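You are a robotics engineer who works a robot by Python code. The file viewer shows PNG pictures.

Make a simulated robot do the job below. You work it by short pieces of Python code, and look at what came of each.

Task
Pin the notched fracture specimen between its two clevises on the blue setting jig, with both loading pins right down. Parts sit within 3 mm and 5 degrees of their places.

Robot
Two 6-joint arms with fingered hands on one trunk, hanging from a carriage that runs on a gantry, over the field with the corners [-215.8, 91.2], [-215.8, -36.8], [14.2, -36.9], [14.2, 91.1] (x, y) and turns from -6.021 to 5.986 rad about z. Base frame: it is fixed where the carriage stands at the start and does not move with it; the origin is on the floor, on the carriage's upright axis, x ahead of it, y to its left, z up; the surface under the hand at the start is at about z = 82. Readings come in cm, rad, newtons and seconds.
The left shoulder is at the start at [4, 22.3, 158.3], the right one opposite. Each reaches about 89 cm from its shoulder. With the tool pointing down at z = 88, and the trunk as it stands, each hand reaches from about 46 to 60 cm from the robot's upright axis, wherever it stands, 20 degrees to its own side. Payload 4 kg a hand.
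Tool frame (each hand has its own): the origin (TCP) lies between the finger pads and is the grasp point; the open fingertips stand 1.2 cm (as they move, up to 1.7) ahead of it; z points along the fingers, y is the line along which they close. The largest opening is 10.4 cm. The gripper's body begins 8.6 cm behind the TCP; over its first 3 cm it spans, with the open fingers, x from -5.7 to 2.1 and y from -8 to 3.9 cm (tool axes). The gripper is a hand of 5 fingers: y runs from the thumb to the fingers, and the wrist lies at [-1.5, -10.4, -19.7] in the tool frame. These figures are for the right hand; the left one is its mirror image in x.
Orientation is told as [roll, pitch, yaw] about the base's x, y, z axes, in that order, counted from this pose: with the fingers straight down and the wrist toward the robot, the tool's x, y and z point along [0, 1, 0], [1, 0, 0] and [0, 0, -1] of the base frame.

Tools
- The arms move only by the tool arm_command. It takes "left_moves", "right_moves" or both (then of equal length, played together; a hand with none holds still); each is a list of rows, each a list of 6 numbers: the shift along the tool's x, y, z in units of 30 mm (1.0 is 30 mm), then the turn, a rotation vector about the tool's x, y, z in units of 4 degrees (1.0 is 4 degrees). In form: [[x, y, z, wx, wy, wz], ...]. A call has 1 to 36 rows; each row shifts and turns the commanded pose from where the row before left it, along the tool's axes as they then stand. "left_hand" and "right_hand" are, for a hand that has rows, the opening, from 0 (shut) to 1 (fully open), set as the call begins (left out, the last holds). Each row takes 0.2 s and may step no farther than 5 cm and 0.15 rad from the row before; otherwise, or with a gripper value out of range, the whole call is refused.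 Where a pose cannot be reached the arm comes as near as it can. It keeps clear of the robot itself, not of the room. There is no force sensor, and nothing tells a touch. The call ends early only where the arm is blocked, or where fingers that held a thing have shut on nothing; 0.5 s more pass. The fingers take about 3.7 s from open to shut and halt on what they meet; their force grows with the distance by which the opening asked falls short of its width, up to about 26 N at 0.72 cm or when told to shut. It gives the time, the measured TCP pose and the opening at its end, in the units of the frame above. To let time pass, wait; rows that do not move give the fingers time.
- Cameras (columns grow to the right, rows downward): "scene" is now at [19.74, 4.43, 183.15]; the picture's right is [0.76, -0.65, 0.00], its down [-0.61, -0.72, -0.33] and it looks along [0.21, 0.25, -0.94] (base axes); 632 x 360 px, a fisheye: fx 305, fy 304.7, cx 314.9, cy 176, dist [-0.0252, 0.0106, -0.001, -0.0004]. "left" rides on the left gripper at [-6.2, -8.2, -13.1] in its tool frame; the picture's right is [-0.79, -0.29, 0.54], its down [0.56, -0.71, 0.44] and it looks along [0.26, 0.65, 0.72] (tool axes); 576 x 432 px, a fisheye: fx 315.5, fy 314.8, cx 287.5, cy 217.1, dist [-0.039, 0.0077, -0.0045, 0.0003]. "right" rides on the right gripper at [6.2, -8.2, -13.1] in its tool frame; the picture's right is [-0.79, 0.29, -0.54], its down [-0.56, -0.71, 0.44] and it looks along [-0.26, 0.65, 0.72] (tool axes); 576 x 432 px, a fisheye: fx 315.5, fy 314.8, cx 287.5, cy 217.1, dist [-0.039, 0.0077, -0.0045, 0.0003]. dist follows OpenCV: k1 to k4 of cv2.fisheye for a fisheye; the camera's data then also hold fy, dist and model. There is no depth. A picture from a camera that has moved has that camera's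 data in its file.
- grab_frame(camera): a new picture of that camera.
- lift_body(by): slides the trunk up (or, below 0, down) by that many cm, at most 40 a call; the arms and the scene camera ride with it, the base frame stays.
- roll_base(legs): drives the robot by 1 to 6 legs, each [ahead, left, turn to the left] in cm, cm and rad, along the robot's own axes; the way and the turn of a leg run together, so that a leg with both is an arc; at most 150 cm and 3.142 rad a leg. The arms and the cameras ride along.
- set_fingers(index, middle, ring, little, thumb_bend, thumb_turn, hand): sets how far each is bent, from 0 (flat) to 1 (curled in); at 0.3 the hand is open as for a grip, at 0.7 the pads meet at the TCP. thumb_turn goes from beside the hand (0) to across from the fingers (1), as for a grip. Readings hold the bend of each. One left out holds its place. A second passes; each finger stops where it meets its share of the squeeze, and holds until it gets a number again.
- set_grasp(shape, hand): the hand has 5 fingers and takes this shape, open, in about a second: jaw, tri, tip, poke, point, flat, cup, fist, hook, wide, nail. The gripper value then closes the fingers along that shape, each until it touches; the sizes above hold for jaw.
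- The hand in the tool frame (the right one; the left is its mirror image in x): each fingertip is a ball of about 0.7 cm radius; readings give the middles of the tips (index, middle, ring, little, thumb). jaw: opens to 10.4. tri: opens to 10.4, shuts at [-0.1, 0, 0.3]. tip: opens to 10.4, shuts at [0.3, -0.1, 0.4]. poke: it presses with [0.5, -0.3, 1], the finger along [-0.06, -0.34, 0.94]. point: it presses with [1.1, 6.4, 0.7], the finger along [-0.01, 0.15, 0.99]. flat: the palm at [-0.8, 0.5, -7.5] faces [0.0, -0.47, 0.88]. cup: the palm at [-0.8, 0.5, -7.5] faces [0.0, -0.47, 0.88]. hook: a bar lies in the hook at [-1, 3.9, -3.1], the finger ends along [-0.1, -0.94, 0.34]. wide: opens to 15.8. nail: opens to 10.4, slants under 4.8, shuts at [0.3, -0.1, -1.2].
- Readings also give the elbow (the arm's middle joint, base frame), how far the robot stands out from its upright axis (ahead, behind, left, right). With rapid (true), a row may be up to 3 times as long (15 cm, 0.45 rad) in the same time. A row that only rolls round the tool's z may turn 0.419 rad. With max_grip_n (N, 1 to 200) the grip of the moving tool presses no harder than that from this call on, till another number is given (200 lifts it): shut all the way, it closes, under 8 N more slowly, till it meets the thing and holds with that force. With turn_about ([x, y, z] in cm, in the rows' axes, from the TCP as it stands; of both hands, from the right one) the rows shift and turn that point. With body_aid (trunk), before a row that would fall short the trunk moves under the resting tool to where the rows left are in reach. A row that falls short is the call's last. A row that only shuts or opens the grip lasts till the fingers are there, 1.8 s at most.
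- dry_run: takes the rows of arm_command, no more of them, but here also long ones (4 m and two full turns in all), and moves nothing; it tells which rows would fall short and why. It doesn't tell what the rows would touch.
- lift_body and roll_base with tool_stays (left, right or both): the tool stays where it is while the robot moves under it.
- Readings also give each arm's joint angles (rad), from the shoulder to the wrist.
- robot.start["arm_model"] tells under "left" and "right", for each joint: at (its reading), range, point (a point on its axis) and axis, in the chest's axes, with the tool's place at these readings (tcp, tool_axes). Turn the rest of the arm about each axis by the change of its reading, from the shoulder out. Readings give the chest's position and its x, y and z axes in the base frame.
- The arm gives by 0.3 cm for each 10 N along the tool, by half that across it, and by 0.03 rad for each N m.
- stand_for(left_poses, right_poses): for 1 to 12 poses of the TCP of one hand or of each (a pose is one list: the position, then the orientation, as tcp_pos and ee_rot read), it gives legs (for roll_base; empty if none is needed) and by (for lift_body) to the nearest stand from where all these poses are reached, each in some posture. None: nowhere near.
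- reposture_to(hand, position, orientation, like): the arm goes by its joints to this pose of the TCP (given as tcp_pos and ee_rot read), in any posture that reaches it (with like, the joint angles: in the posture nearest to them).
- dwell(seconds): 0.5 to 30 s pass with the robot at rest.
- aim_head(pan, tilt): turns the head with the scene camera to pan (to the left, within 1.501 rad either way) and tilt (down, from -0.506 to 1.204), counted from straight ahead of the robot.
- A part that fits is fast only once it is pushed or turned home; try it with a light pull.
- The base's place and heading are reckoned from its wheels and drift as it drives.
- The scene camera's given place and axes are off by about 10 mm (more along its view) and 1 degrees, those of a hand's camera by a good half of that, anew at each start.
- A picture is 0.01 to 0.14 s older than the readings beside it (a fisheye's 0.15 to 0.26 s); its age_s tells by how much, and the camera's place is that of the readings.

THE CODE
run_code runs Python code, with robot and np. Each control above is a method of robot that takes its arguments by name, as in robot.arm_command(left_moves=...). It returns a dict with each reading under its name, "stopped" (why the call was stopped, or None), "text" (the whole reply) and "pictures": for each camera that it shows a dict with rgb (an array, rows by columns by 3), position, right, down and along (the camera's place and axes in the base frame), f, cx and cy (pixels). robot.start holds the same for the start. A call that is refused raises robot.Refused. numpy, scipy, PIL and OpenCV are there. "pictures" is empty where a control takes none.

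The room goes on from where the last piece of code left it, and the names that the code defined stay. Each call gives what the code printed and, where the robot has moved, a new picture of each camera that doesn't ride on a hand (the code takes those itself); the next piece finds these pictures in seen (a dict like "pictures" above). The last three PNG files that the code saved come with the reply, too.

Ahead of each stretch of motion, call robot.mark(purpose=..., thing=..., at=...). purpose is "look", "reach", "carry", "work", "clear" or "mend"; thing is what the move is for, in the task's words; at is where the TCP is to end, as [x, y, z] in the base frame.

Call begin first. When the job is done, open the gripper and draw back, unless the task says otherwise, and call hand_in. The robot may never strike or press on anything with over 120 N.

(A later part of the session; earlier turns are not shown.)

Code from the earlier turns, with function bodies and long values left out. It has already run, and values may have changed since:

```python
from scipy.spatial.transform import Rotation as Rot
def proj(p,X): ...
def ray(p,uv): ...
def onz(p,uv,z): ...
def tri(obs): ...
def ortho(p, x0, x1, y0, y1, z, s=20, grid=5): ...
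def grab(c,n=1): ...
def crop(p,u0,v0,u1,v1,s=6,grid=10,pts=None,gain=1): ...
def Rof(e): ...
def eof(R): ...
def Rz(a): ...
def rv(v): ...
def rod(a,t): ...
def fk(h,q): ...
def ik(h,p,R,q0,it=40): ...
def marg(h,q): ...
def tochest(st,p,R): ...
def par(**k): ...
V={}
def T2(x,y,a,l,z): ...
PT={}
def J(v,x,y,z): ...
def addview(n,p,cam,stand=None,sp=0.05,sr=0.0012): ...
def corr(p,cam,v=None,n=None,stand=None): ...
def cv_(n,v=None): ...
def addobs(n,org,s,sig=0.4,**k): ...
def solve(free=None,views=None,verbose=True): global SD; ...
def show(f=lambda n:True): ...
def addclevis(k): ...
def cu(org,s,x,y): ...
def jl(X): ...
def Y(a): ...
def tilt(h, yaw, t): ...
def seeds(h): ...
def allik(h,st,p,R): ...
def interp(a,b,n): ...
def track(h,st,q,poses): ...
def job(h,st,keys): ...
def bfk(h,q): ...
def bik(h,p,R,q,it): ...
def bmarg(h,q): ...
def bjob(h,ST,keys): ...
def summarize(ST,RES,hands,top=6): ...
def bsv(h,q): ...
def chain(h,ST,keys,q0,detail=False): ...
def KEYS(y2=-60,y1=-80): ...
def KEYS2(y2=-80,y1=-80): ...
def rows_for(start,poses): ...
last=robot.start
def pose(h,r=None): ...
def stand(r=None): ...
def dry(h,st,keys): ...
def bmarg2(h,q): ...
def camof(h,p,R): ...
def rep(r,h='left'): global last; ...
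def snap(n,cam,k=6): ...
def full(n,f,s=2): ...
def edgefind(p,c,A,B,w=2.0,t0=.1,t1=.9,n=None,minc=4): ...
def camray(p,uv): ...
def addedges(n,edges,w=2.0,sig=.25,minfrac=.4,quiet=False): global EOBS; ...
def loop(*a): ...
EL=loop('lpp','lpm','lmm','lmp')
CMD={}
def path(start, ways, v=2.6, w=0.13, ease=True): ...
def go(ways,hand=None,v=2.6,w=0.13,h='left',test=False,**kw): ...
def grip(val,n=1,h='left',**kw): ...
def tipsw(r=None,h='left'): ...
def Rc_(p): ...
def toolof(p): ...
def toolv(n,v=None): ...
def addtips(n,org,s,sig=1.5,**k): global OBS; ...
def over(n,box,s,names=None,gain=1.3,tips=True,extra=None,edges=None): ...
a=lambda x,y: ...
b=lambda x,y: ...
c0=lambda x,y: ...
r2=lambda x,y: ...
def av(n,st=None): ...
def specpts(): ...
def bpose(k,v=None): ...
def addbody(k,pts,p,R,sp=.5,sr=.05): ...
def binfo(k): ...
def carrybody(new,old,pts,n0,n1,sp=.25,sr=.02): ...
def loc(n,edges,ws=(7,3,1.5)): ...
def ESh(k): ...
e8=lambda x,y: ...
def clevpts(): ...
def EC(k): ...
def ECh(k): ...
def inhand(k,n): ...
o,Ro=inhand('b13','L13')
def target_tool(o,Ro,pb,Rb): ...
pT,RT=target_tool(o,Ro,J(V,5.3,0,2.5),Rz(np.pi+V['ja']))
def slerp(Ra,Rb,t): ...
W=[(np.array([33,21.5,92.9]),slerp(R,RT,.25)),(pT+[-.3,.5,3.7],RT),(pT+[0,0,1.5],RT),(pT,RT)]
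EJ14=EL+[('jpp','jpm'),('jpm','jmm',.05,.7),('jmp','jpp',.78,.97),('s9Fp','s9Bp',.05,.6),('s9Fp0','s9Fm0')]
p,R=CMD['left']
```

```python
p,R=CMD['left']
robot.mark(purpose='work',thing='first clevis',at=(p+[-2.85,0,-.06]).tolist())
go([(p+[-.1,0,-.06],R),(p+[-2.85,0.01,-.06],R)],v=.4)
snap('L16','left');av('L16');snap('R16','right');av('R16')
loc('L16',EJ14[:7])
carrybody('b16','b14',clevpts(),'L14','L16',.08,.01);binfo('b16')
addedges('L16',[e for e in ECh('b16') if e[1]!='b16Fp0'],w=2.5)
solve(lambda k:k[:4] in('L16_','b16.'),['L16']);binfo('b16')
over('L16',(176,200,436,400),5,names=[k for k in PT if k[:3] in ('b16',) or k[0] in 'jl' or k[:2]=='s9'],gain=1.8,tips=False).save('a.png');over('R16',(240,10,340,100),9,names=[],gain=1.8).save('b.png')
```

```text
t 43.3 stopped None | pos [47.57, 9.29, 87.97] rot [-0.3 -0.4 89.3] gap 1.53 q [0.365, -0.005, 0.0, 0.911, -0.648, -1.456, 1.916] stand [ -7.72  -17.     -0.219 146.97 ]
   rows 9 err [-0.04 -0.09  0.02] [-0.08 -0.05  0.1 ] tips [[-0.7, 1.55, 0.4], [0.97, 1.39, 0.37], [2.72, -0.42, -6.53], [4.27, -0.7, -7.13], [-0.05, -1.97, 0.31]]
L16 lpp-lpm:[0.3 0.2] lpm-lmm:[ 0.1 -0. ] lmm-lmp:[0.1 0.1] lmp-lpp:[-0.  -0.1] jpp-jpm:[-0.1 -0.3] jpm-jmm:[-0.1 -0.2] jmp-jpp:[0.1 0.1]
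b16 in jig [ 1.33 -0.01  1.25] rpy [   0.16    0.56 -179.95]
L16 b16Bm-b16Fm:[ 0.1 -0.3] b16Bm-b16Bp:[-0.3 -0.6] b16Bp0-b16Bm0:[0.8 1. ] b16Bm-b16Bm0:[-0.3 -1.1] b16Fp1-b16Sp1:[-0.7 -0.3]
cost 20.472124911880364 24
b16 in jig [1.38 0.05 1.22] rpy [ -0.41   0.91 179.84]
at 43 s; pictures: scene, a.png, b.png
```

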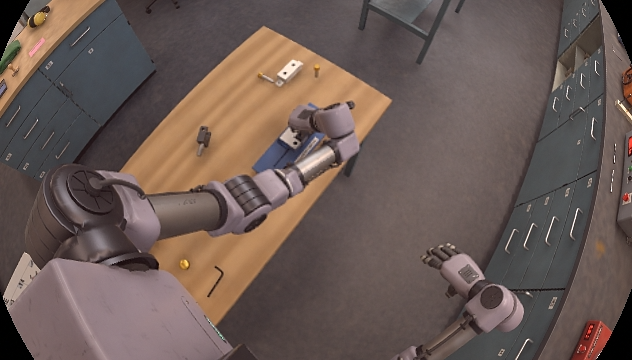

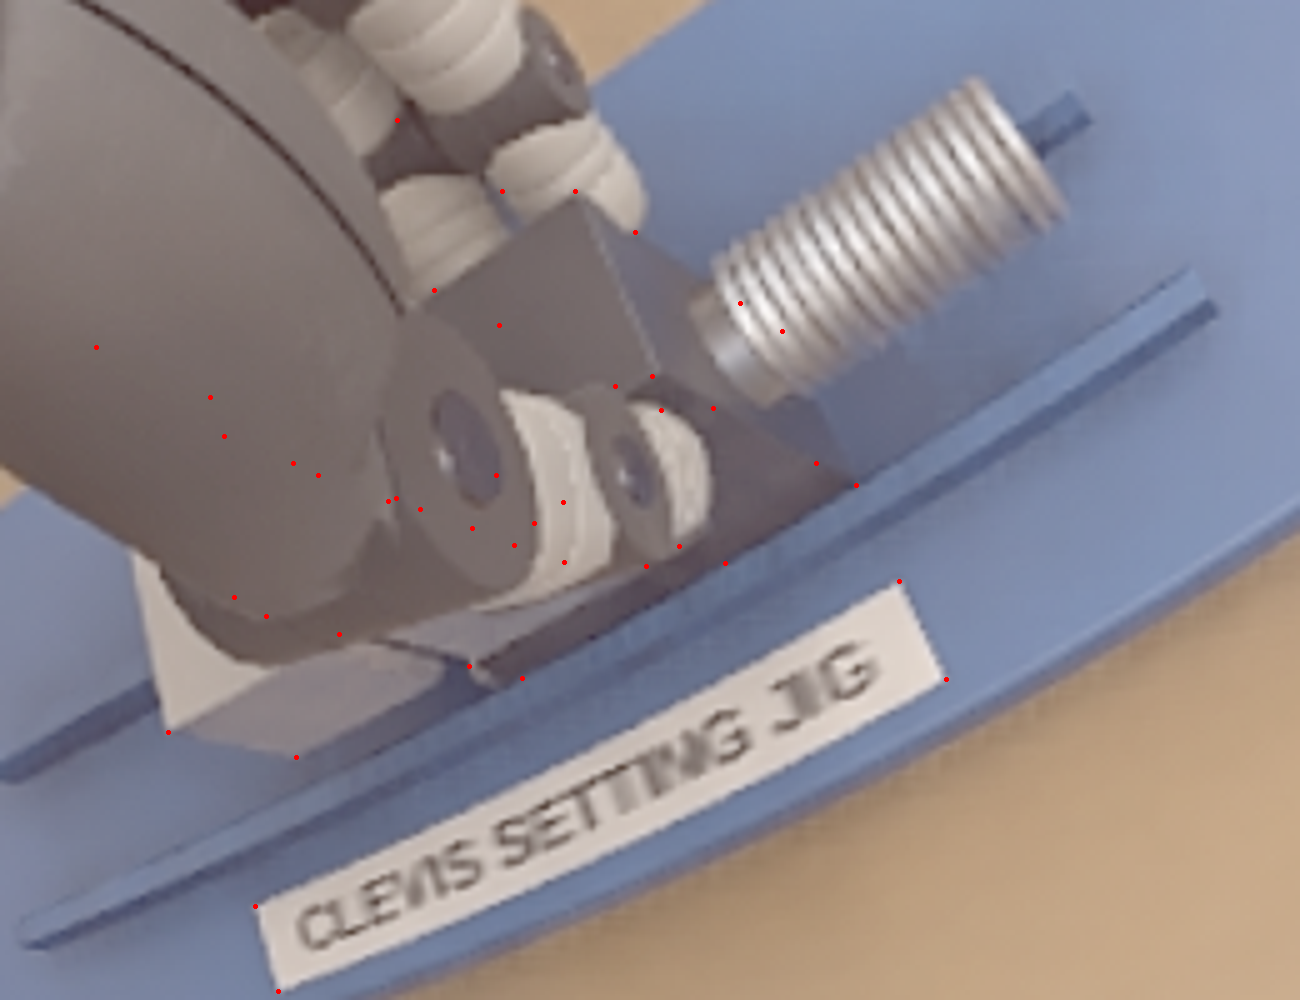

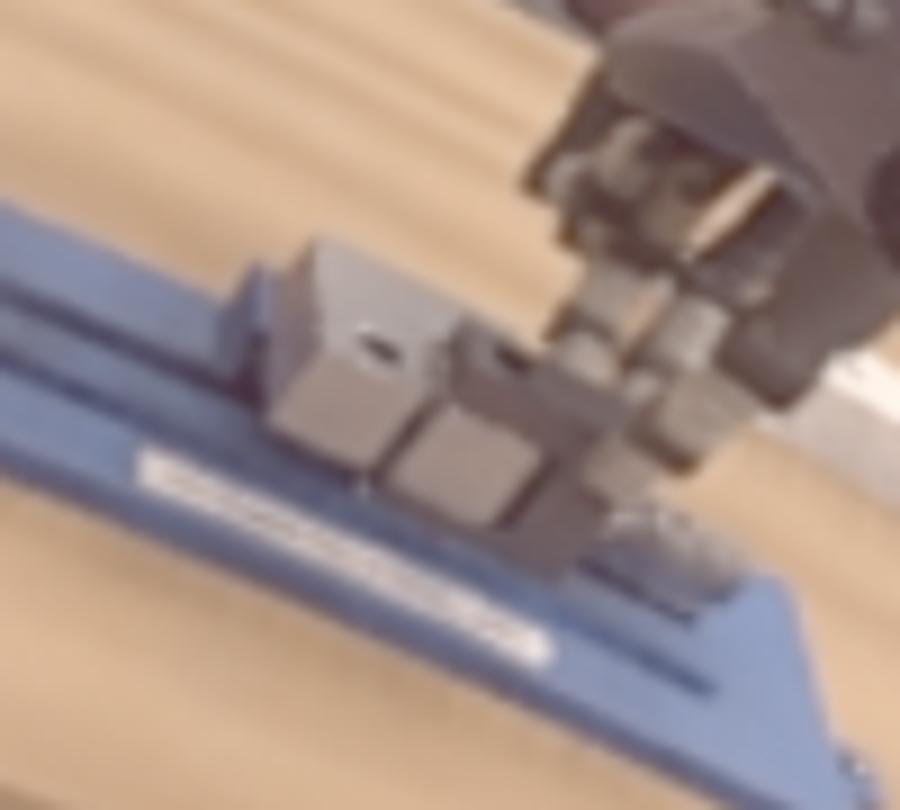

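```python
p,R=CMD['left']
go([(p+[-.15,0,-.06],R)],v=.15)
snap('L17','left');av('L17')
loc('L17',EJ14[:7])
carrybody('b17','b16',clevpts(),'L16','L17',.08,.01);binfo('b17')
addedges('L17',[e for e in ECh('b17') if e[1]!='b17Fp0'],w=2.5)
solve(lambda k:k[:4] in('L17_','b17.'),['L17']);binfo('b17')
p,R=CMD['left']
robot.mark(purpose='clear',thing='first clevis',at=(p+[0,0,3]).tolist())
grip(0.5)
go([(p+[0,0,3.0],R)],v=1.5)
snap('L18','left');av('L18');snap('R18','right');av('R18')
loc('L18',EJ14[:7])
addbody('b18',clevpts(),J(V,1.38,0,V['jh']),Rz(np.pi+V['ja']),[.15,.1,.03],[.002,.002,.02])
over('L18',(206,230,436,400),6,names=[k for k in PT if k[:3] in ('b18',) or k[0] in 'jl' or k[:2]=='s9'],gain=1.8,tips=False).save('a.png');over('R18',(240,10,340,100),9,names=[],gain=1.8).save('b.png')
```

```text
t 44.0 stopped None | pos [47.56, 9.29, 87.96] rot [-0.3 -0.4 89.3] gap 1.53 q [0.363, -0.005, 0.0, 0.911, -0.648, -1.454, 1.916] stand [ -7.7   -17.     -0.219 146.98 ]
   rows 2 err [ 0.1  -0.09  0.07] [-0.08 -0.05  0.1 ] tips [[-0.7, 1.55, 0.4], [0.97, 1.39, 0.37], [2.72, -0.42, -6.53], [4.27, -0.7, -7.13], [-0.05, -1.97, 0.31]]
L17 lpp-lpm:[0.1 0.1] lpm-lmm:[0.1 0. ] lmm-lmp:[0. 0.] lmp-lpp:[-0.1 -0.1] jpp-jpm:[-0.  -0.2] jpm-jmm:[-0.1 -0.2] jmp-jpp:[0.1 0. ]
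b17 in jig [1.31 0.04 1.27] rpy [ -0.45   0.98 179.82]
L17 b17Bm-b17Fm:[ 0.2 -0.3] b17Bm-b17Bp:[-0.  -0.5] b17Bp0-b17Bm0:[1.3 1.2] b17Bm-b17Bm0:[-0.2 -0.9] b17Fp1-b17Sp1:[-0.2  0.2]
cost 15.527515814764067 24
b17 in jig [1.39 0.06 1.25] rpy [ -0.93   1.61 179.89]
t 45.9 stopped None | pos [47.49, 9.49, 87.89] rot [-0.2 -0.4 89.3] gap 5.54 q [0.363, -0.005, 0.0, 0.911, -0.648, -1.454, 1.916] stand [ -7.71  -16.98   -0.219 146.97 ]
   tips [[-0.86, 3.31, 0.4], [1.0, 3.92, 0.26], [2.56, -0.65, -5.49], [4.16, -0.95, -6.23], [-0.01, -3.49, 0.3]] bend [0.5, 0.45, 0.95, 0.96, 0.49, 1.0]
t 46.8 stopped None | pos [47.39, 9.49, 90.82] rot [-0.2 -0.3 89.2] gap 5.16 q [0.333, -0.007, 0.0, 1.052, -0.642, -1.546, 1.848] stand [ -7.73  -17.     -0.219 146.97 ]
   rows 2 err [-0.07  0.11 -0.07] [-0.14  0.07  0.04] tips [[-0.86, 3.31, 0.4], [0.98, 3.26, 0.37], [2.56, -0.65, -5.49], [4.16, -0.95, -6.23], [-0.01, -3.49, 0.3]]
L18 lpp-lpm:[0.1 0.3] lpm-lmm:[0.  0.1] lmm-lmp:[-0.   0.1] lmp-lpp:[-0.1 -0.1] jpp-jpm:[-0.  -0.2] jpm-jmm:[-0.  -0.1] jmp-jpp:[0.1 0.1]
at 47 s; pictures: scene, a.png, b.png
```

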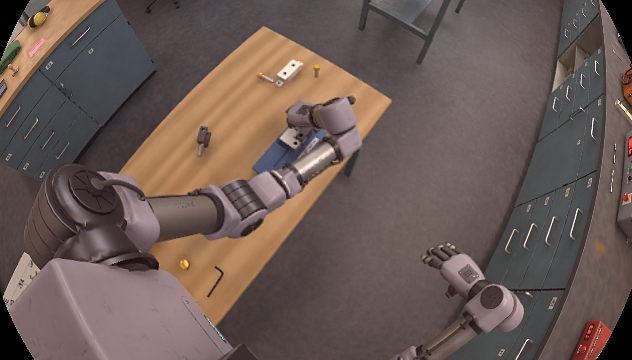

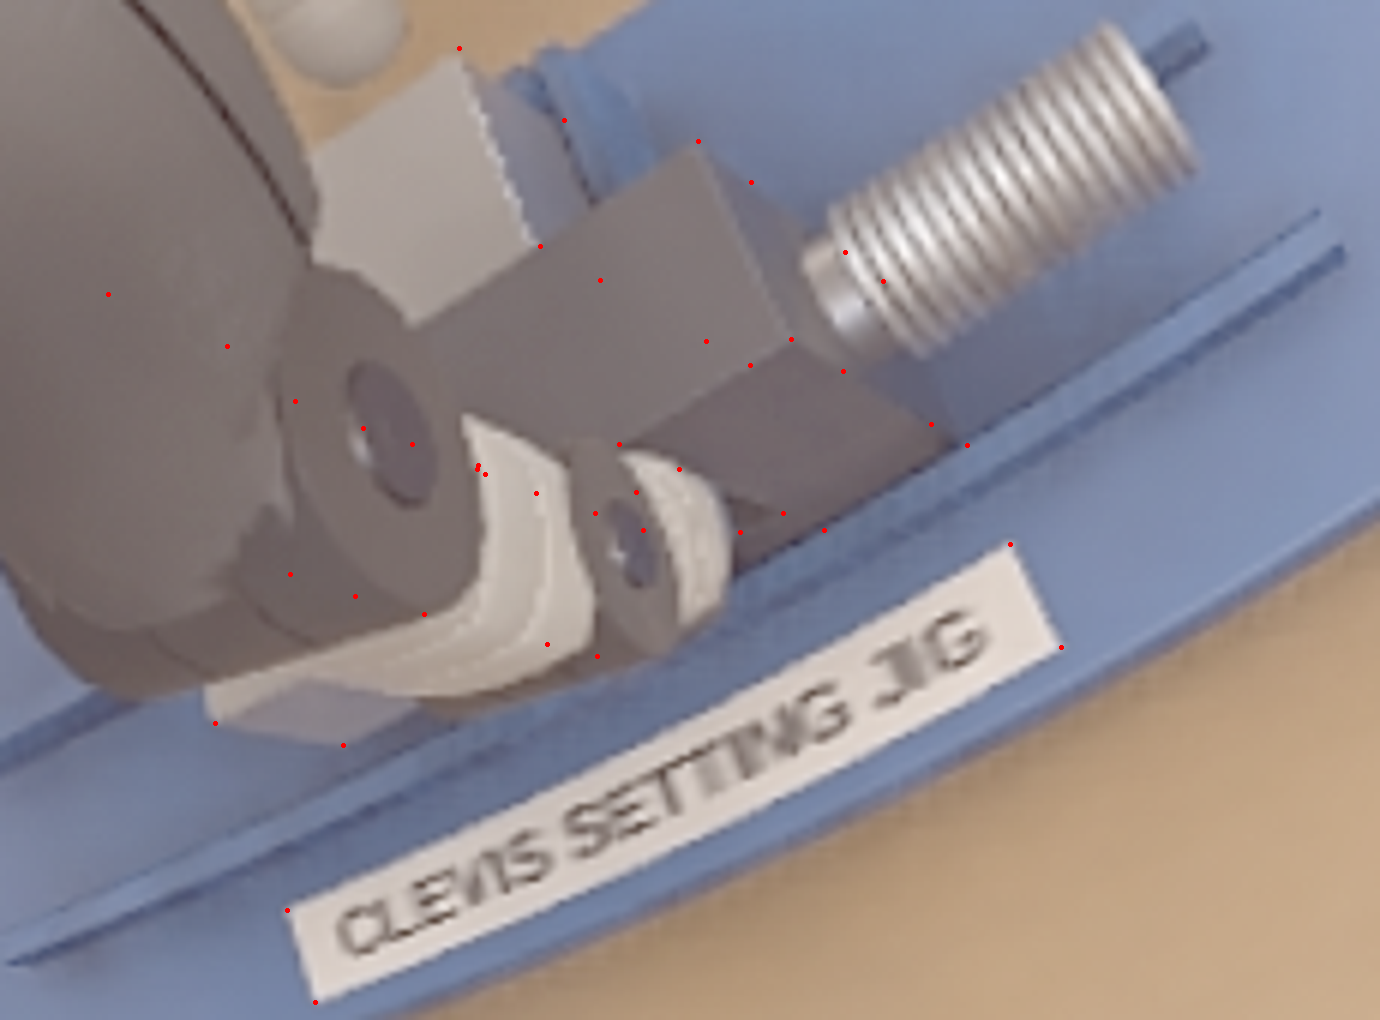

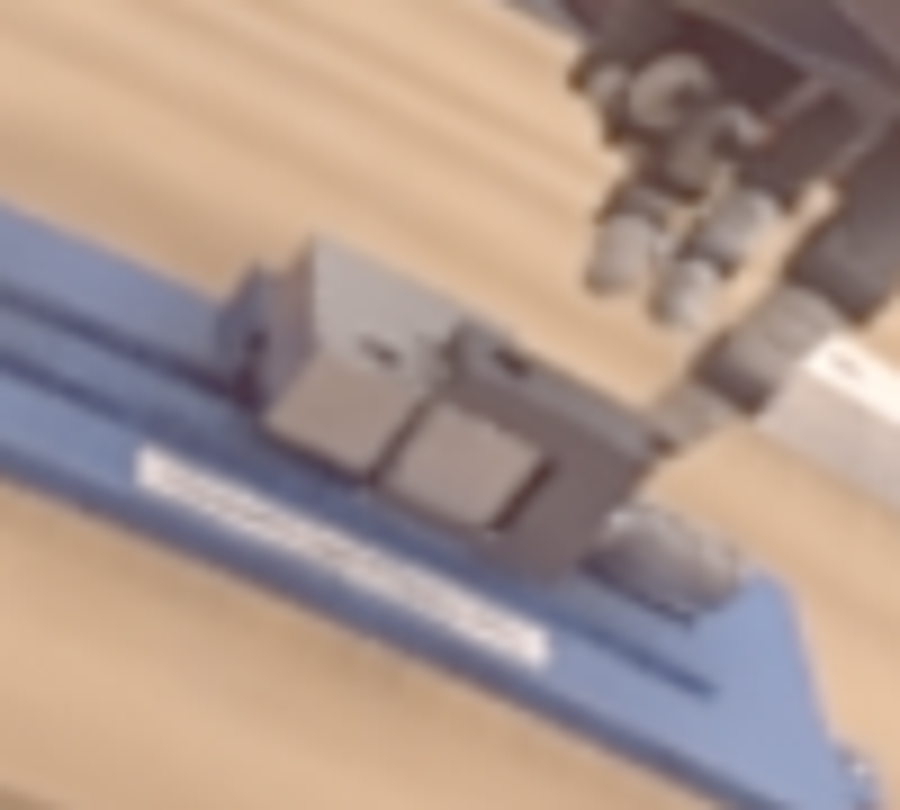

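```python
def simq(ways,v=2.6,w=.13,start=None,q=None,st=None,pr=True):
    st=stand() if st is None else st; q=np.array(last['left_joint angles']) if q is None else q; qs=[q];es=[]
    for p,R in path(start or CMD['left'],ways,v,w):
        q,e=ik('left',*tochest(st,p,R),q,30);qs.append(q);es.append(e)
    qs=np.array(qs)
    if pr: print('n',len(es),'maxerr %.4f'%max(es),'maxstep %.2f'%np.abs(np.diff(qs,axis=0)).max(),'minsv %.3f'%bsv('left',qs).min(),'marg %.2f'%bmarg2('left',qs).min(),'q',q.round(2))
    return qs
gA=T2(V['cAx'],V['cAy'],V['cAa'],(-3.1,0),89.0);RA=Y(np.degrees(V['cAa'])-90)
p,R=CMD['left']
simq([(gA,RA)])
for f,t in [(.4,.7),(.5,.9),(.3,.8),(.6,1.)]:
    simq([(p+(gA-p)*f,slerp(R,RA,t)),(gA,RA)])
```

```text
n 22 maxerr 0.0001 maxstep 0.50 minsv 0.103 marg 0.37 q [-0.59  1.11  0.    1.27  2.2  -0.82 -1.78]
n 23 maxerr 0.0001 maxstep 0.33 minsv 0.153 marg 0.37 q [-0.59  1.11  0.    1.27  2.2  -0.82 -1.78]
n 26 maxerr 0.0001 maxstep 0.22 minsv 0.214 marg 0.37 q [-0.59  1.11  0.    1.27  2.2  -0.82 -1.78]
n 27 maxerr 0.0001 maxstep 0.20 minsv 0.197 marg 0.37 q [-0.59  1.11  0.    1.27  2.2  -0.82 -1.78]
n 27 maxerr 0.0001 maxstep 0.23 minsv 0.214 marg 0.37 q [-0.59  1.11  0.    1.27  2.2  -0.82 -1.78]
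at 47 s; pictures: none, as the robot has not moved
```

```python
robot.mark(purpose='reach',thing='second clevis',at=[gA[0],gA[1],86.4])
W=[(p+(gA-p)*.5,slerp(R,RA,.85)),(gA,RA)]
go(W,test=True);go(W,w=.14)
snap('L19','left');av('L19');snap('S19','scene');av('S19')
over('L19',(176,40,576,400),3,names=[k for k in PT if k[:2] in ('cA','s9') or k[0] in 'jl' or k[:3]=='b18'],gain=1.6).save('a.png')
```

```text
25 every row is in reach
left fingertips at the last pose, as now bent (base frame): [[25.8, 31.7, 88.5], [27.4, 32.6, 88.5], [26.8, 36.9, 94.4], [28.1, 37.8, 95.1], [23.2, 37.9, 88.6]]
t 52.0 stopped None | pos [24.99, 35.03, 88.82] rot [ -0.1  -0.2 -60.3] gap 5.13 q [-0.579, 1.108, 0.0, 1.265, 2.189, -0.826, -1.78] stand [ -7.73  -17.01   -0.219 146.97 ]
   rows 24 err [ 0.   -0.01 -0.18] [-0.18 -0.04  0.14] tips [[-0.86, 3.31, 0.4], [0.98, 3.26, 0.37], [2.56, -0.65, -5.49], [4.16, -0.95, -6.23], [-0.01, -3.49, 0.3]]
at 52 s; pictures: scene, a.png
```

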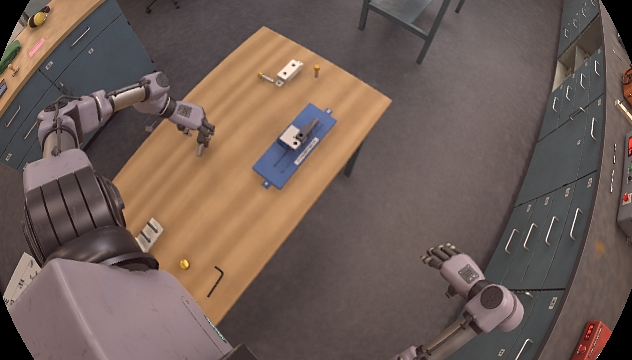

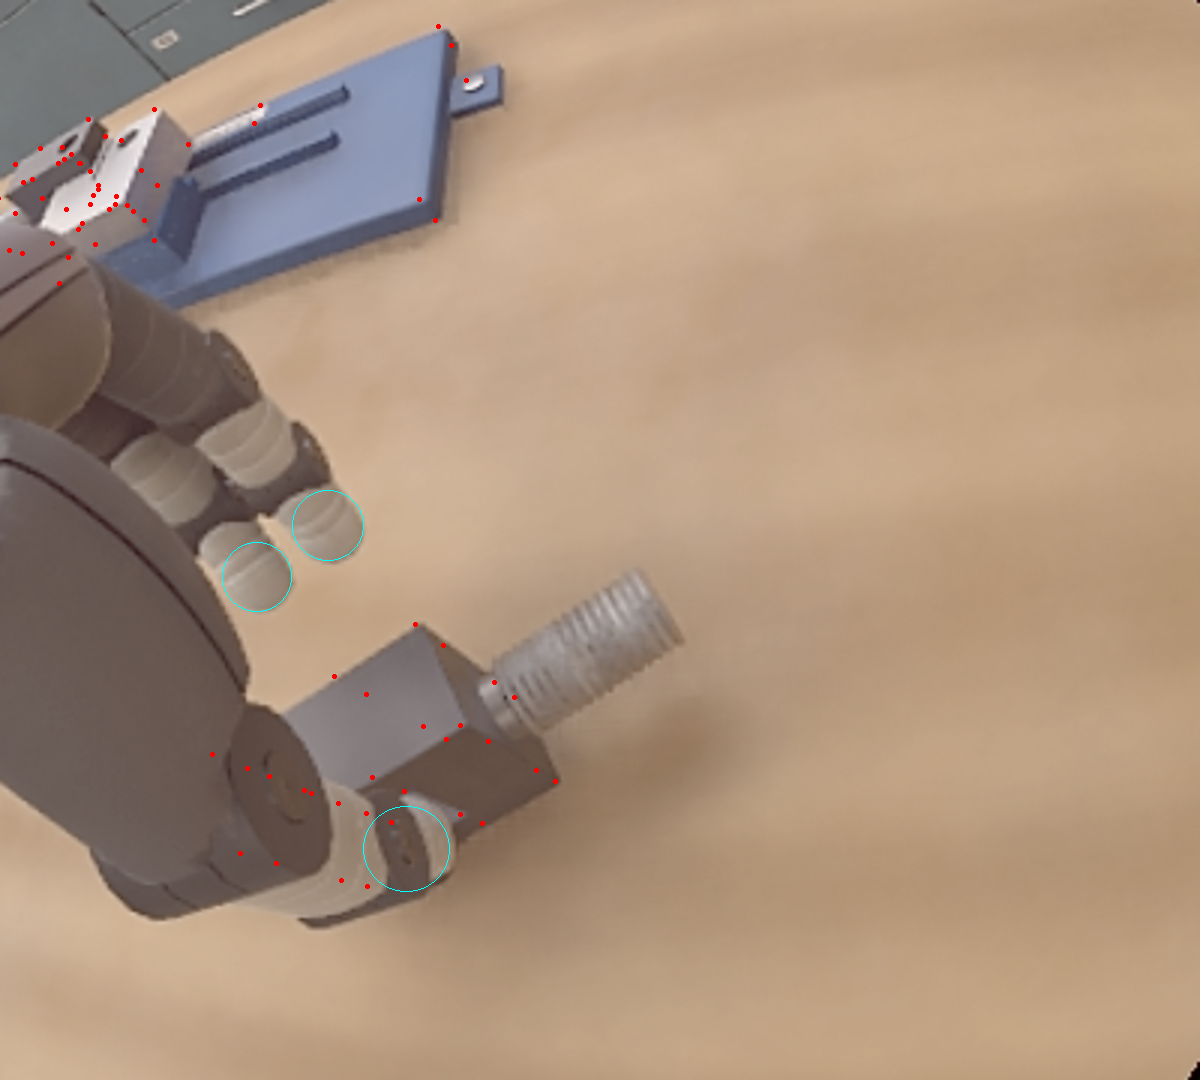

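```python
addobs('L19',(176,40),3,sig=.5,cABm=(423,622),cABp=(466,723),cABp0=(561,780),jmm=(447,28),jmp=(426,202),jmp0=(441,220),jsm=(473,82))
solve(lambda k:k[:4]=='L19_' or k in('cAx','cAy','cAa'),['L19','L10','L0','S0'])
addedges('L19',[('cABm','cAFm',.05,.55),('cABp','cAFp',.05,.45),('cABm','cABp'),('cABp0','cAFp0',.05,.45),('jmp0','jpp0',.05,.5),('jmm','jpm',.05,.35)])
solve(lambda k:k[:4]=='L19_' or k in('cAx','cAy','cAa'),['L19','L10','L0','S0']);show(lambda n:n[:2]=='cA')
print(toolv('L19')[0],CMD['left'][0])
gA=T2(V['cAx'],V['cAy'],V['cAa'],(-3.25,0),V['zt']+4.7)+CMD['left'][0]-toolv('L19')[0];RA=Y(np.degrees(V['cAa'])-90)
go([(gA+[0,0,1.3],RA),(gA,RA)],v=1.0)
grip(0.0,max_grip_n=20)
if last['left_finger_gap']>2.0: grip(0.0,n=2)
robot.mark(purpose='carry',thing='second clevis',at=J(V,-4.6,0,5.9).tolist())
go([(gA+[0,0,3],RA)],v=1.0)
snap('L20','left');av('L20')
p,R=toolv('L20');o,Ro=inhand('b13','L13');addbody('a20',clevpts(),p+R@o,R@Ro,.2,.03)
over('L20',(230,170,430,350),6,names=[k for k in PT if k[:3]=='a20'],gain=1.7).save('a.png')
```

```text
cost 85.66425245112433 182
big L10 cAFm1 [-1.5 -0.3]
L19 cABm-cAFm:[ 0.2 -0. ] cABp-cAFp:[-0.3 -0.4] cABm-cABp:[0.2 0.5] cABp0-cAFp0:[-1.1 -1. ] jmp0-jpp0:[0.2 0.3] jmm-jpm:[-0.1 -0.1]
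cost 101.59884421311904 194
big L10 cAFm1 [-1.4 -0.2]
cAx=27.682±0.015; cAy=36.571±0.014; cAa=0.517±0.004; cAz=0.000±0.000
[25.19462798 35.15200382 88.87791717] [24.98621074 35.04342238 89.        ]
t 53.3 stopped None | pos [24.71, 34.74, 86.57] rot [ -0.2  -0.1 -60.3] gap 5.13 q [-0.49, 1.016, 0.0, 1.19, 2.077, -0.878, -1.785] stand [ -7.73  -17.     -0.219 146.97 ]
   rows 4 err [ 0.06 -0.12 -0.1 ] [-0.18  0.09  0.07] tips [[-0.86, 3.31, 0.4], [0.98, 3.26, 0.37], [2.56, -0.65, -5.49], [4.16, -0.95, -6.23], [-0.01, -3.49, 0.3]]
t 55.2 stopped None | pos [24.71, 34.72, 86.55] rot [ -0.2  -0.2 -60.3] gap 1.62 q [-0.49, 1.014, 0.0, 1.189, 2.077, -0.88, -1.785] stand [ -7.73  -17.     -0.219 146.97 ]
   tips [[-0.77, 1.38, 0.48], [0.99, 1.41, 0.36], [2.6, -0.72, -6.01], [4.2, -0.93, -6.47], [0.05, -2.02, 0.33]] bend [0.64, 0.65, 0.98, 0.99, 0.6, 1.0]
t 56.3 stopped None | pos [24.66, 34.82, 89.5] rot [ -0.2  -0.1 -60.3] gap 1.52 q [-0.632, 1.147, 0.0, 1.309, 2.239, -0.785, -1.785] stand [ -7.73  -17.01   -0.219 146.97 ]
   rows 4 err [ 0.01 -0.04 -0.17] [-0.18  0.09  0.07] tips [[-0.77, 1.38, 0.48], [0.99, 1.41, 0.36], [2.73, -0.47, -6.63], [4.3, -0.68, -7.04], [0.05, -2.02, 0.33]]
at 56 s; pictures: scene, a.png
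```

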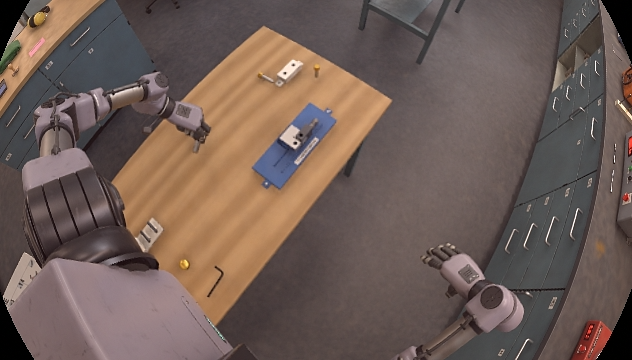

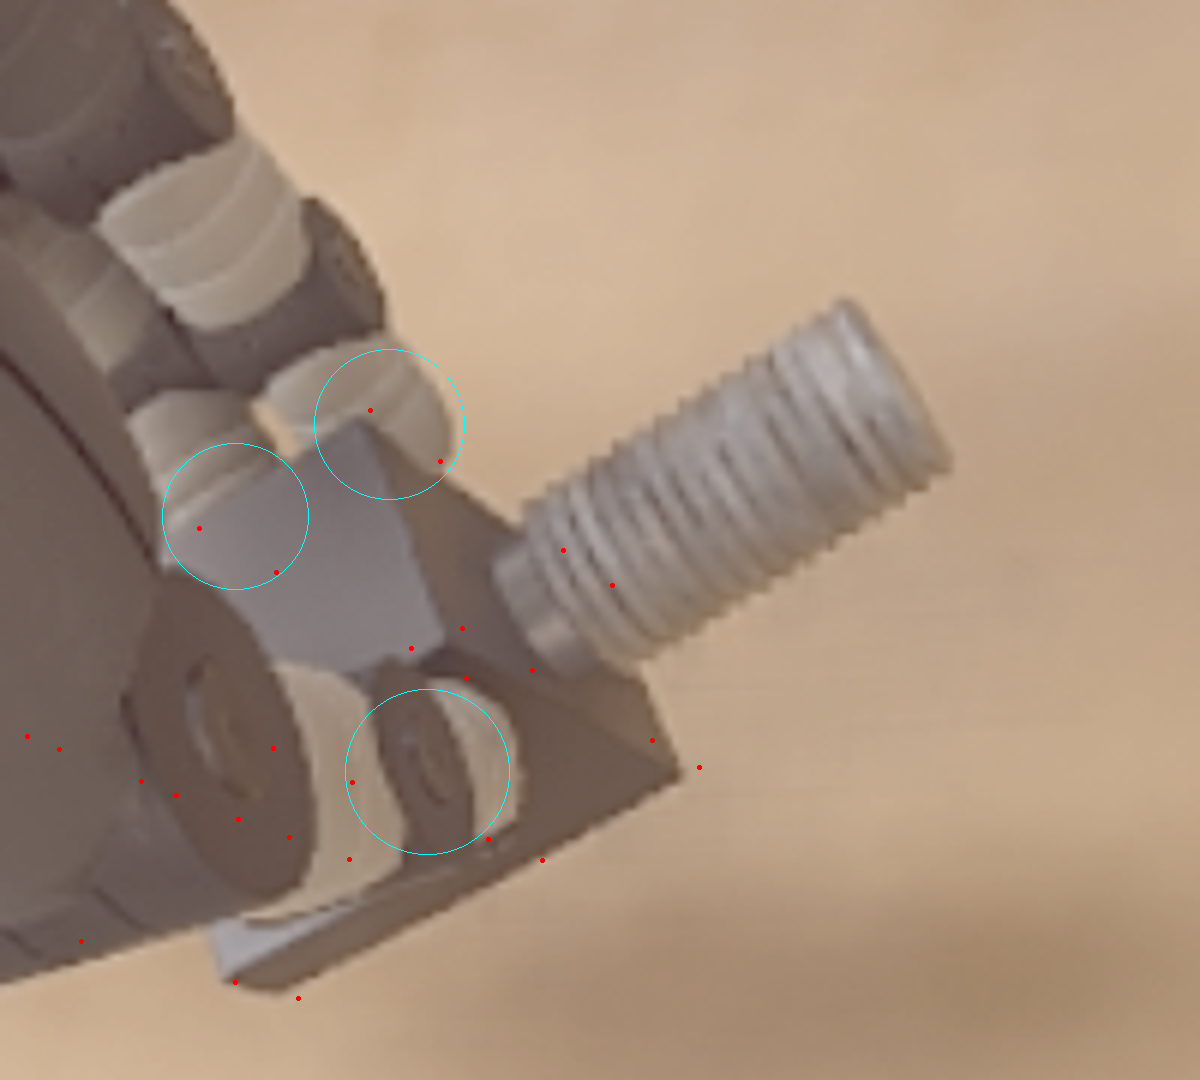

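```python
addobs('L20',(230,170),6,a20Bm=(364,414,.6),a20Bp=(449,640),a20Bp0=(685,774),a20Fp0=(282,994,.6),a20Fp1=(222,981,.6))
solve(lambda k:k[:4]=='a20.',['L20'],False)
addedges('L20',ECh('a20'),w=2)
solve(lambda k:k[:4]=='a20.',['L20']);binfo('a20');o,Ro=inhand('a20','L20');print(o,Ro.round(3))
pT,RT=target_tool(o,Ro,J(V,-5.3,0,2.5),Rz(V['ja']))
W=[(pT+[-.3,1,1.0],RT),(pT,RT)]
simq(W)
if abs(np.degrees(Rot.from_matrix(bpose('a20')[1]).as_euler('xyz')[:2])).max()<4:
    go(W)
    snap('L21','left');av('L21');snap('R21','right');av('R21')
    carrybody('a21','a20',clevpts(),'L20','L21',.15,.015)
    over('L21',(126,40,526,400),3,names=[k for k in PT if k[:3] in ('a21',) or k[0] in 'jl' or k[:2]=='s9'],gain=1.6).save('a.png');over('R21',(220,0,320,90),9,names=[],gain=1.6).save('b.png')
```

```text
L20 a20Bm-a20Fm:[0.6 1.5] a20Bm-a20Bp:[0.2 0.6] a20Bp0-a20Fp0:[-0.4  0. ] a20Bp0-a20Bm0:[-0.2 -0.1] a20Bm-a20Bm0:[ 0.8 -0.2] a20Fp1-a20Sp1:[-0.3 -0.1]
cost 27.21253380085453 22
a20 in jig [-15.78  27.25   2.95] rpy [ 0.36 -0.45 29.1 ]
[ 3.37652287 -0.15178892  4.65682724] [[ 1.     0.012 -0.009]
 [ 0.012 -1.     0.005]
 [-0.008 -0.005 -1.   ]]
n 12 maxerr 0.0001 maxstep 0.12 minsv 0.206 marg 0.52 q [-0.09  0.52  0.    1.61  1.16 -1.38 -1.41]
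t 59.1 stopped None | pos [34.63, 8.94, 89.0] rot [ -0.6  -0.3 -89.2] gap 1.52 q [-0.089, 0.515, 0.0, 1.602, 1.159, -1.381, -1.403] stand [ -7.74  -17.01   -0.219 146.97 ]
   rows 12 err [ 0.05 -0.15 -0.03] [-0.01  0.08  0.27] tips [[-0.77, 1.38, 0.48], [0.99, 1.41, 0.36], [2.73, -0.47, -6.63], [4.22, -0.72, -7.1], [-0.03, -1.99, 0.24]]
at 59 s; pictures: scene, a.png, b.png
```

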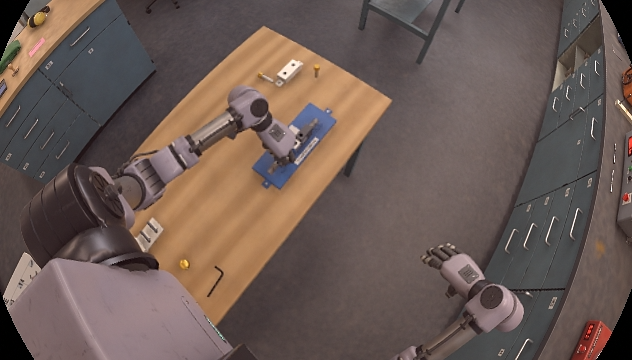

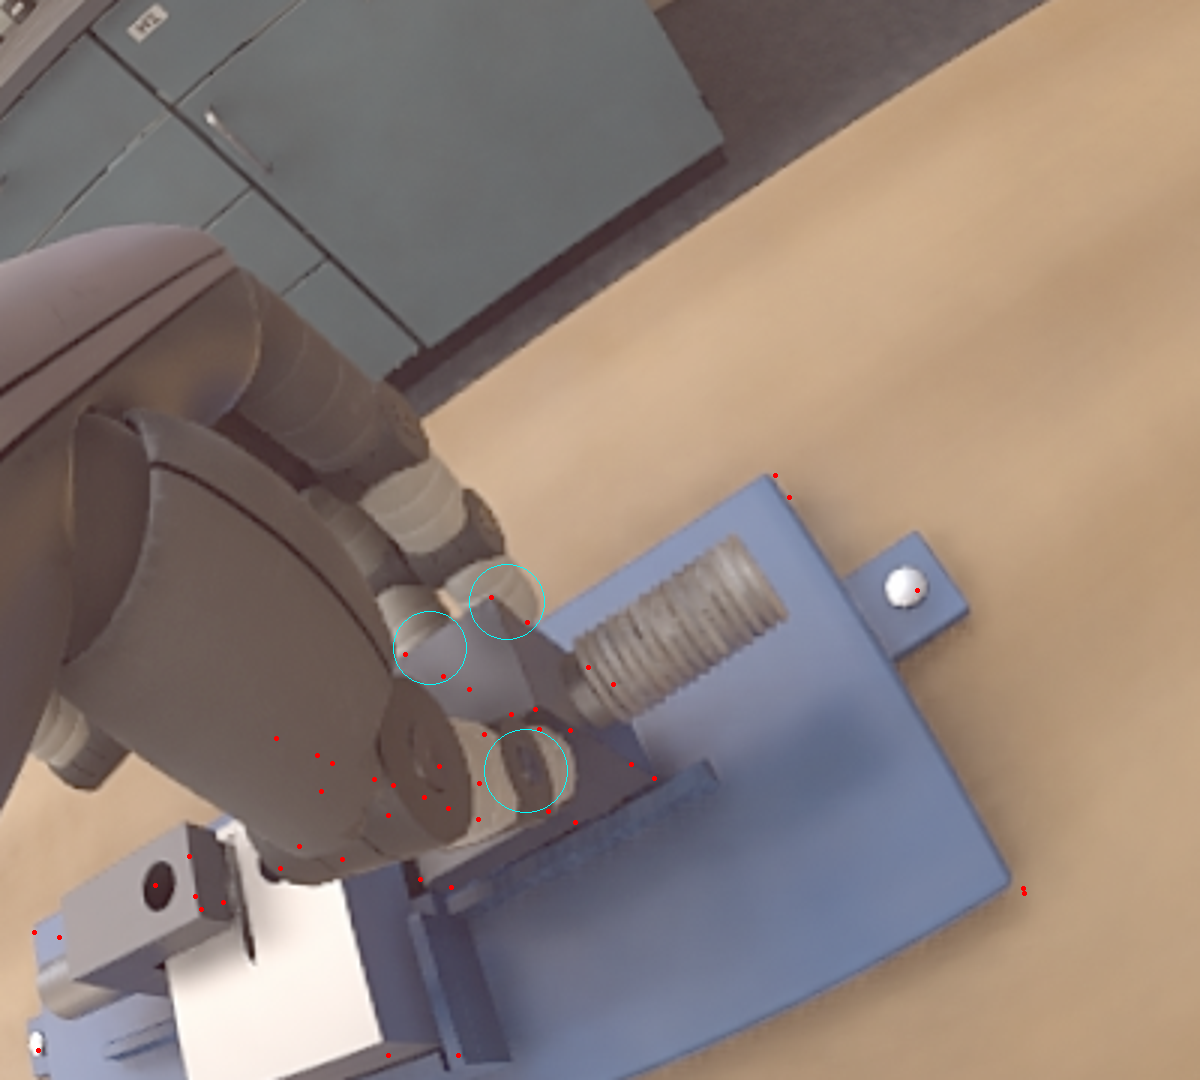

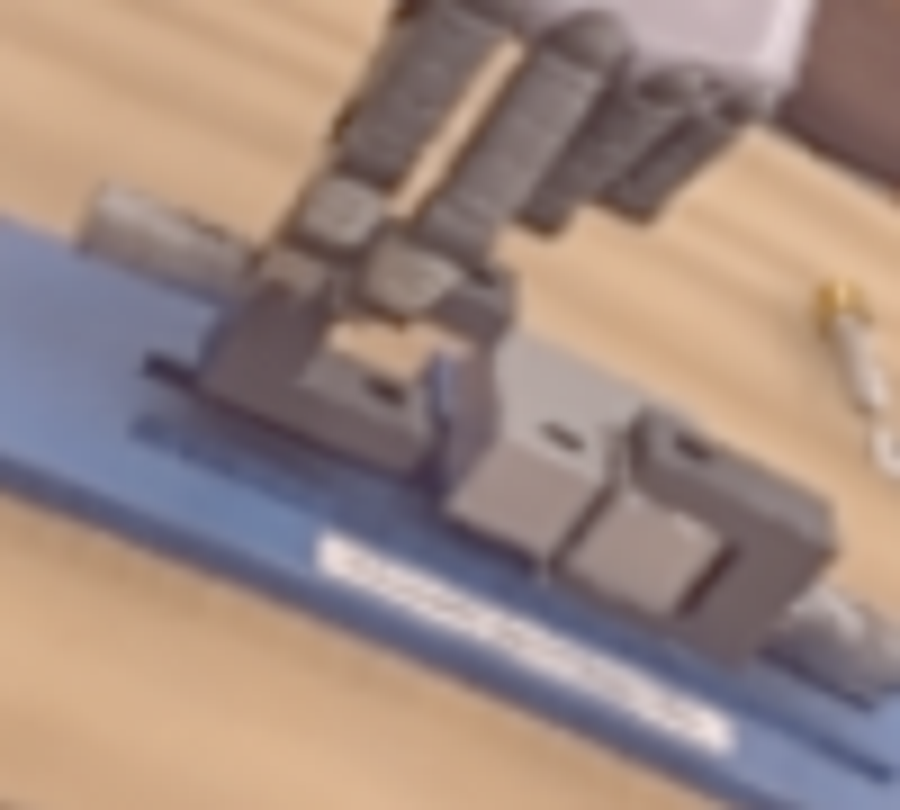

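```python
addbody('s18',specpts(),J(V,0,0,2.48),Rz(np.pi/2+V['ja']),[.1,.1,.04],[.003,.003,.02])
addobs('L18',(206,230),6,s18Bm=(456,52),s18Fp=(210,724,.6),s18Fp0=(340,746,.6),b18Bm=(696,142),b18Bp=(791,340))
addobs('L21',(126,40),3,jmm=(768,472),jmp=(1013,879),jsm=(906,587),jsp=(37,1043,.6),s18Bp=(381,1043),b18h=(158,886,.3),b18Fp=(187,823),b18Fm=(197,913,.6),b18Bm=(75,978,.6))
fr=lambda k:k[:4] in('L21_','R21_','L18_','s18.','b18.','a21.')
solve(fr,['L21','L18'])
carrybody('a21','a20',clevpts(),'L20','L21',.08,.008)
EJm=[('jmm','jmp'),('jmp','jpp',.03,.4),('jmm','jpm',.02,.18)]
addedges('L21',EJm+[('s18Bp','s18Fp',.05,.6),('s18Bp','s18Bm'),('s18Bm','s18Fm',.05,.5)]+ECh('a21'))
addedges('R21',[('jmp','jpp',.03,.18),('jmm0','jpm0'),('s18Fp0','s18Fm0')],sig=.4)
addobs('R21',(220,0),9,sig=.6,s18hp=(563,437,.3),a21h1=(385,390),b18h=(695,450),a21Bm0=(193,397),b18Bp0=(735,672))
solve();binfo('a21');binfo('s18');binfo('b18');print(toolv('L21')[0],CMD['left'][0]);show(lambda n:n[:4]=='left' or n in('zt','jx','jy','jh','cT0','cT','ch','sh','cF','cB'))
```

```text
cost 48.276899609340546 42
big L21 b18Bm [-1.6  0.9]
L21 jmm-jmp:[1.6 1.4] jmp-jpp:none jmm-jpm:[0.1 0.1] s18Bp-s18Fp:[0.3 0.1] s18Bp-s18Bm:[ 0.2 -0.2] s18Bm-s18Fm:[0.6 0.3] a21Bm-a21Fm:[0.6 0.5] a21Bm-a21Bp:[-0.2 -0.8] a21Bp0-a21Fp0:[-0.8 -0.9] a21Bp0-a21Bm0:[0.1 0.1] a21Bm-a21Bm0:[ 0.5 -0.3] a21Fp1-a21Sp1:[1.5 1.2]
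R21 jmp-jpp:[0.2 1. ] jmm0-jpm0:[-0.1 -0.3] s18Fp0-s18Fm0:[0.2 0.4]
cost 505.0810119920153 858
big L0 cBFm [ 1.  -0.3]
big L7 h7Fm [1.  0.4]
big L10 cASm1 [1.4 0.2]
big L21 jmp [-1.4  0.5]
big L21 b18Bm [-1.7  0.8]
big R21 b18Bp0 [-1.3  2.5]
a21 in jig [-5.41  0.4   2.49] rpy [ 0.39 -0.18  1.14]
s18 in jig [-0.03  0.03  2.46] rpy [ 0.06 -0.01 90.07]
b18 in jig [ 1.37 -0.05  1.13] rpy [  -0.03    0.01 -179.64]
[34.52156033  9.28238421 88.98026375] [34.57975975  9.08824028 89.0295995 ]
left_t0=-0.135±0.030; left_r0=-0.006±0.001; left_t1=0.777±0.032; left_r1=0.005±0.001; left_t2=-0.292±0.049; left_r2=0.007±0.001; zt=81.867±0.031; jx=43.197±0.024; jy=9.171±0.029; jh=1.129±0.019; sh=2.453±0.017; cF=1.214±0.027; cB=4.156±0.026; ch=5.065±0.021; cT=1.259±0.051; cT0=1.183±0.018
at 59 s; pictures: none, as the robot has not moved
```

```python
def boxedges(k): return loop(k+'Fp',k+'Fm',k+'Bm',k+'Bp')+loop(k+'Fp0',k+'Fm0',k+'Bm0',k+'Bp0')+[(k+a,k+a+'0') for a in('Fp','Fm','Bm','Bp')]
over('L21',(250,180,480,410),6,names=[k for k in PT if k[:3] in ('a21','s18') or k[0] in 'j'],gain=1.7,tips=False,edges=[(J(V,-3.6,1.49,1.85),J(V,-10.5,1.49,1.85))]).save('a.png')
over('L21',(126,290,306,432),7,names=[k for k in PT if k[:3] in ('b18','s18') or k[0] in 'j'],gain=1.5,tips=False).save('b.png')
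```

```text
at 59 s; pictures: a.png, b.png
```

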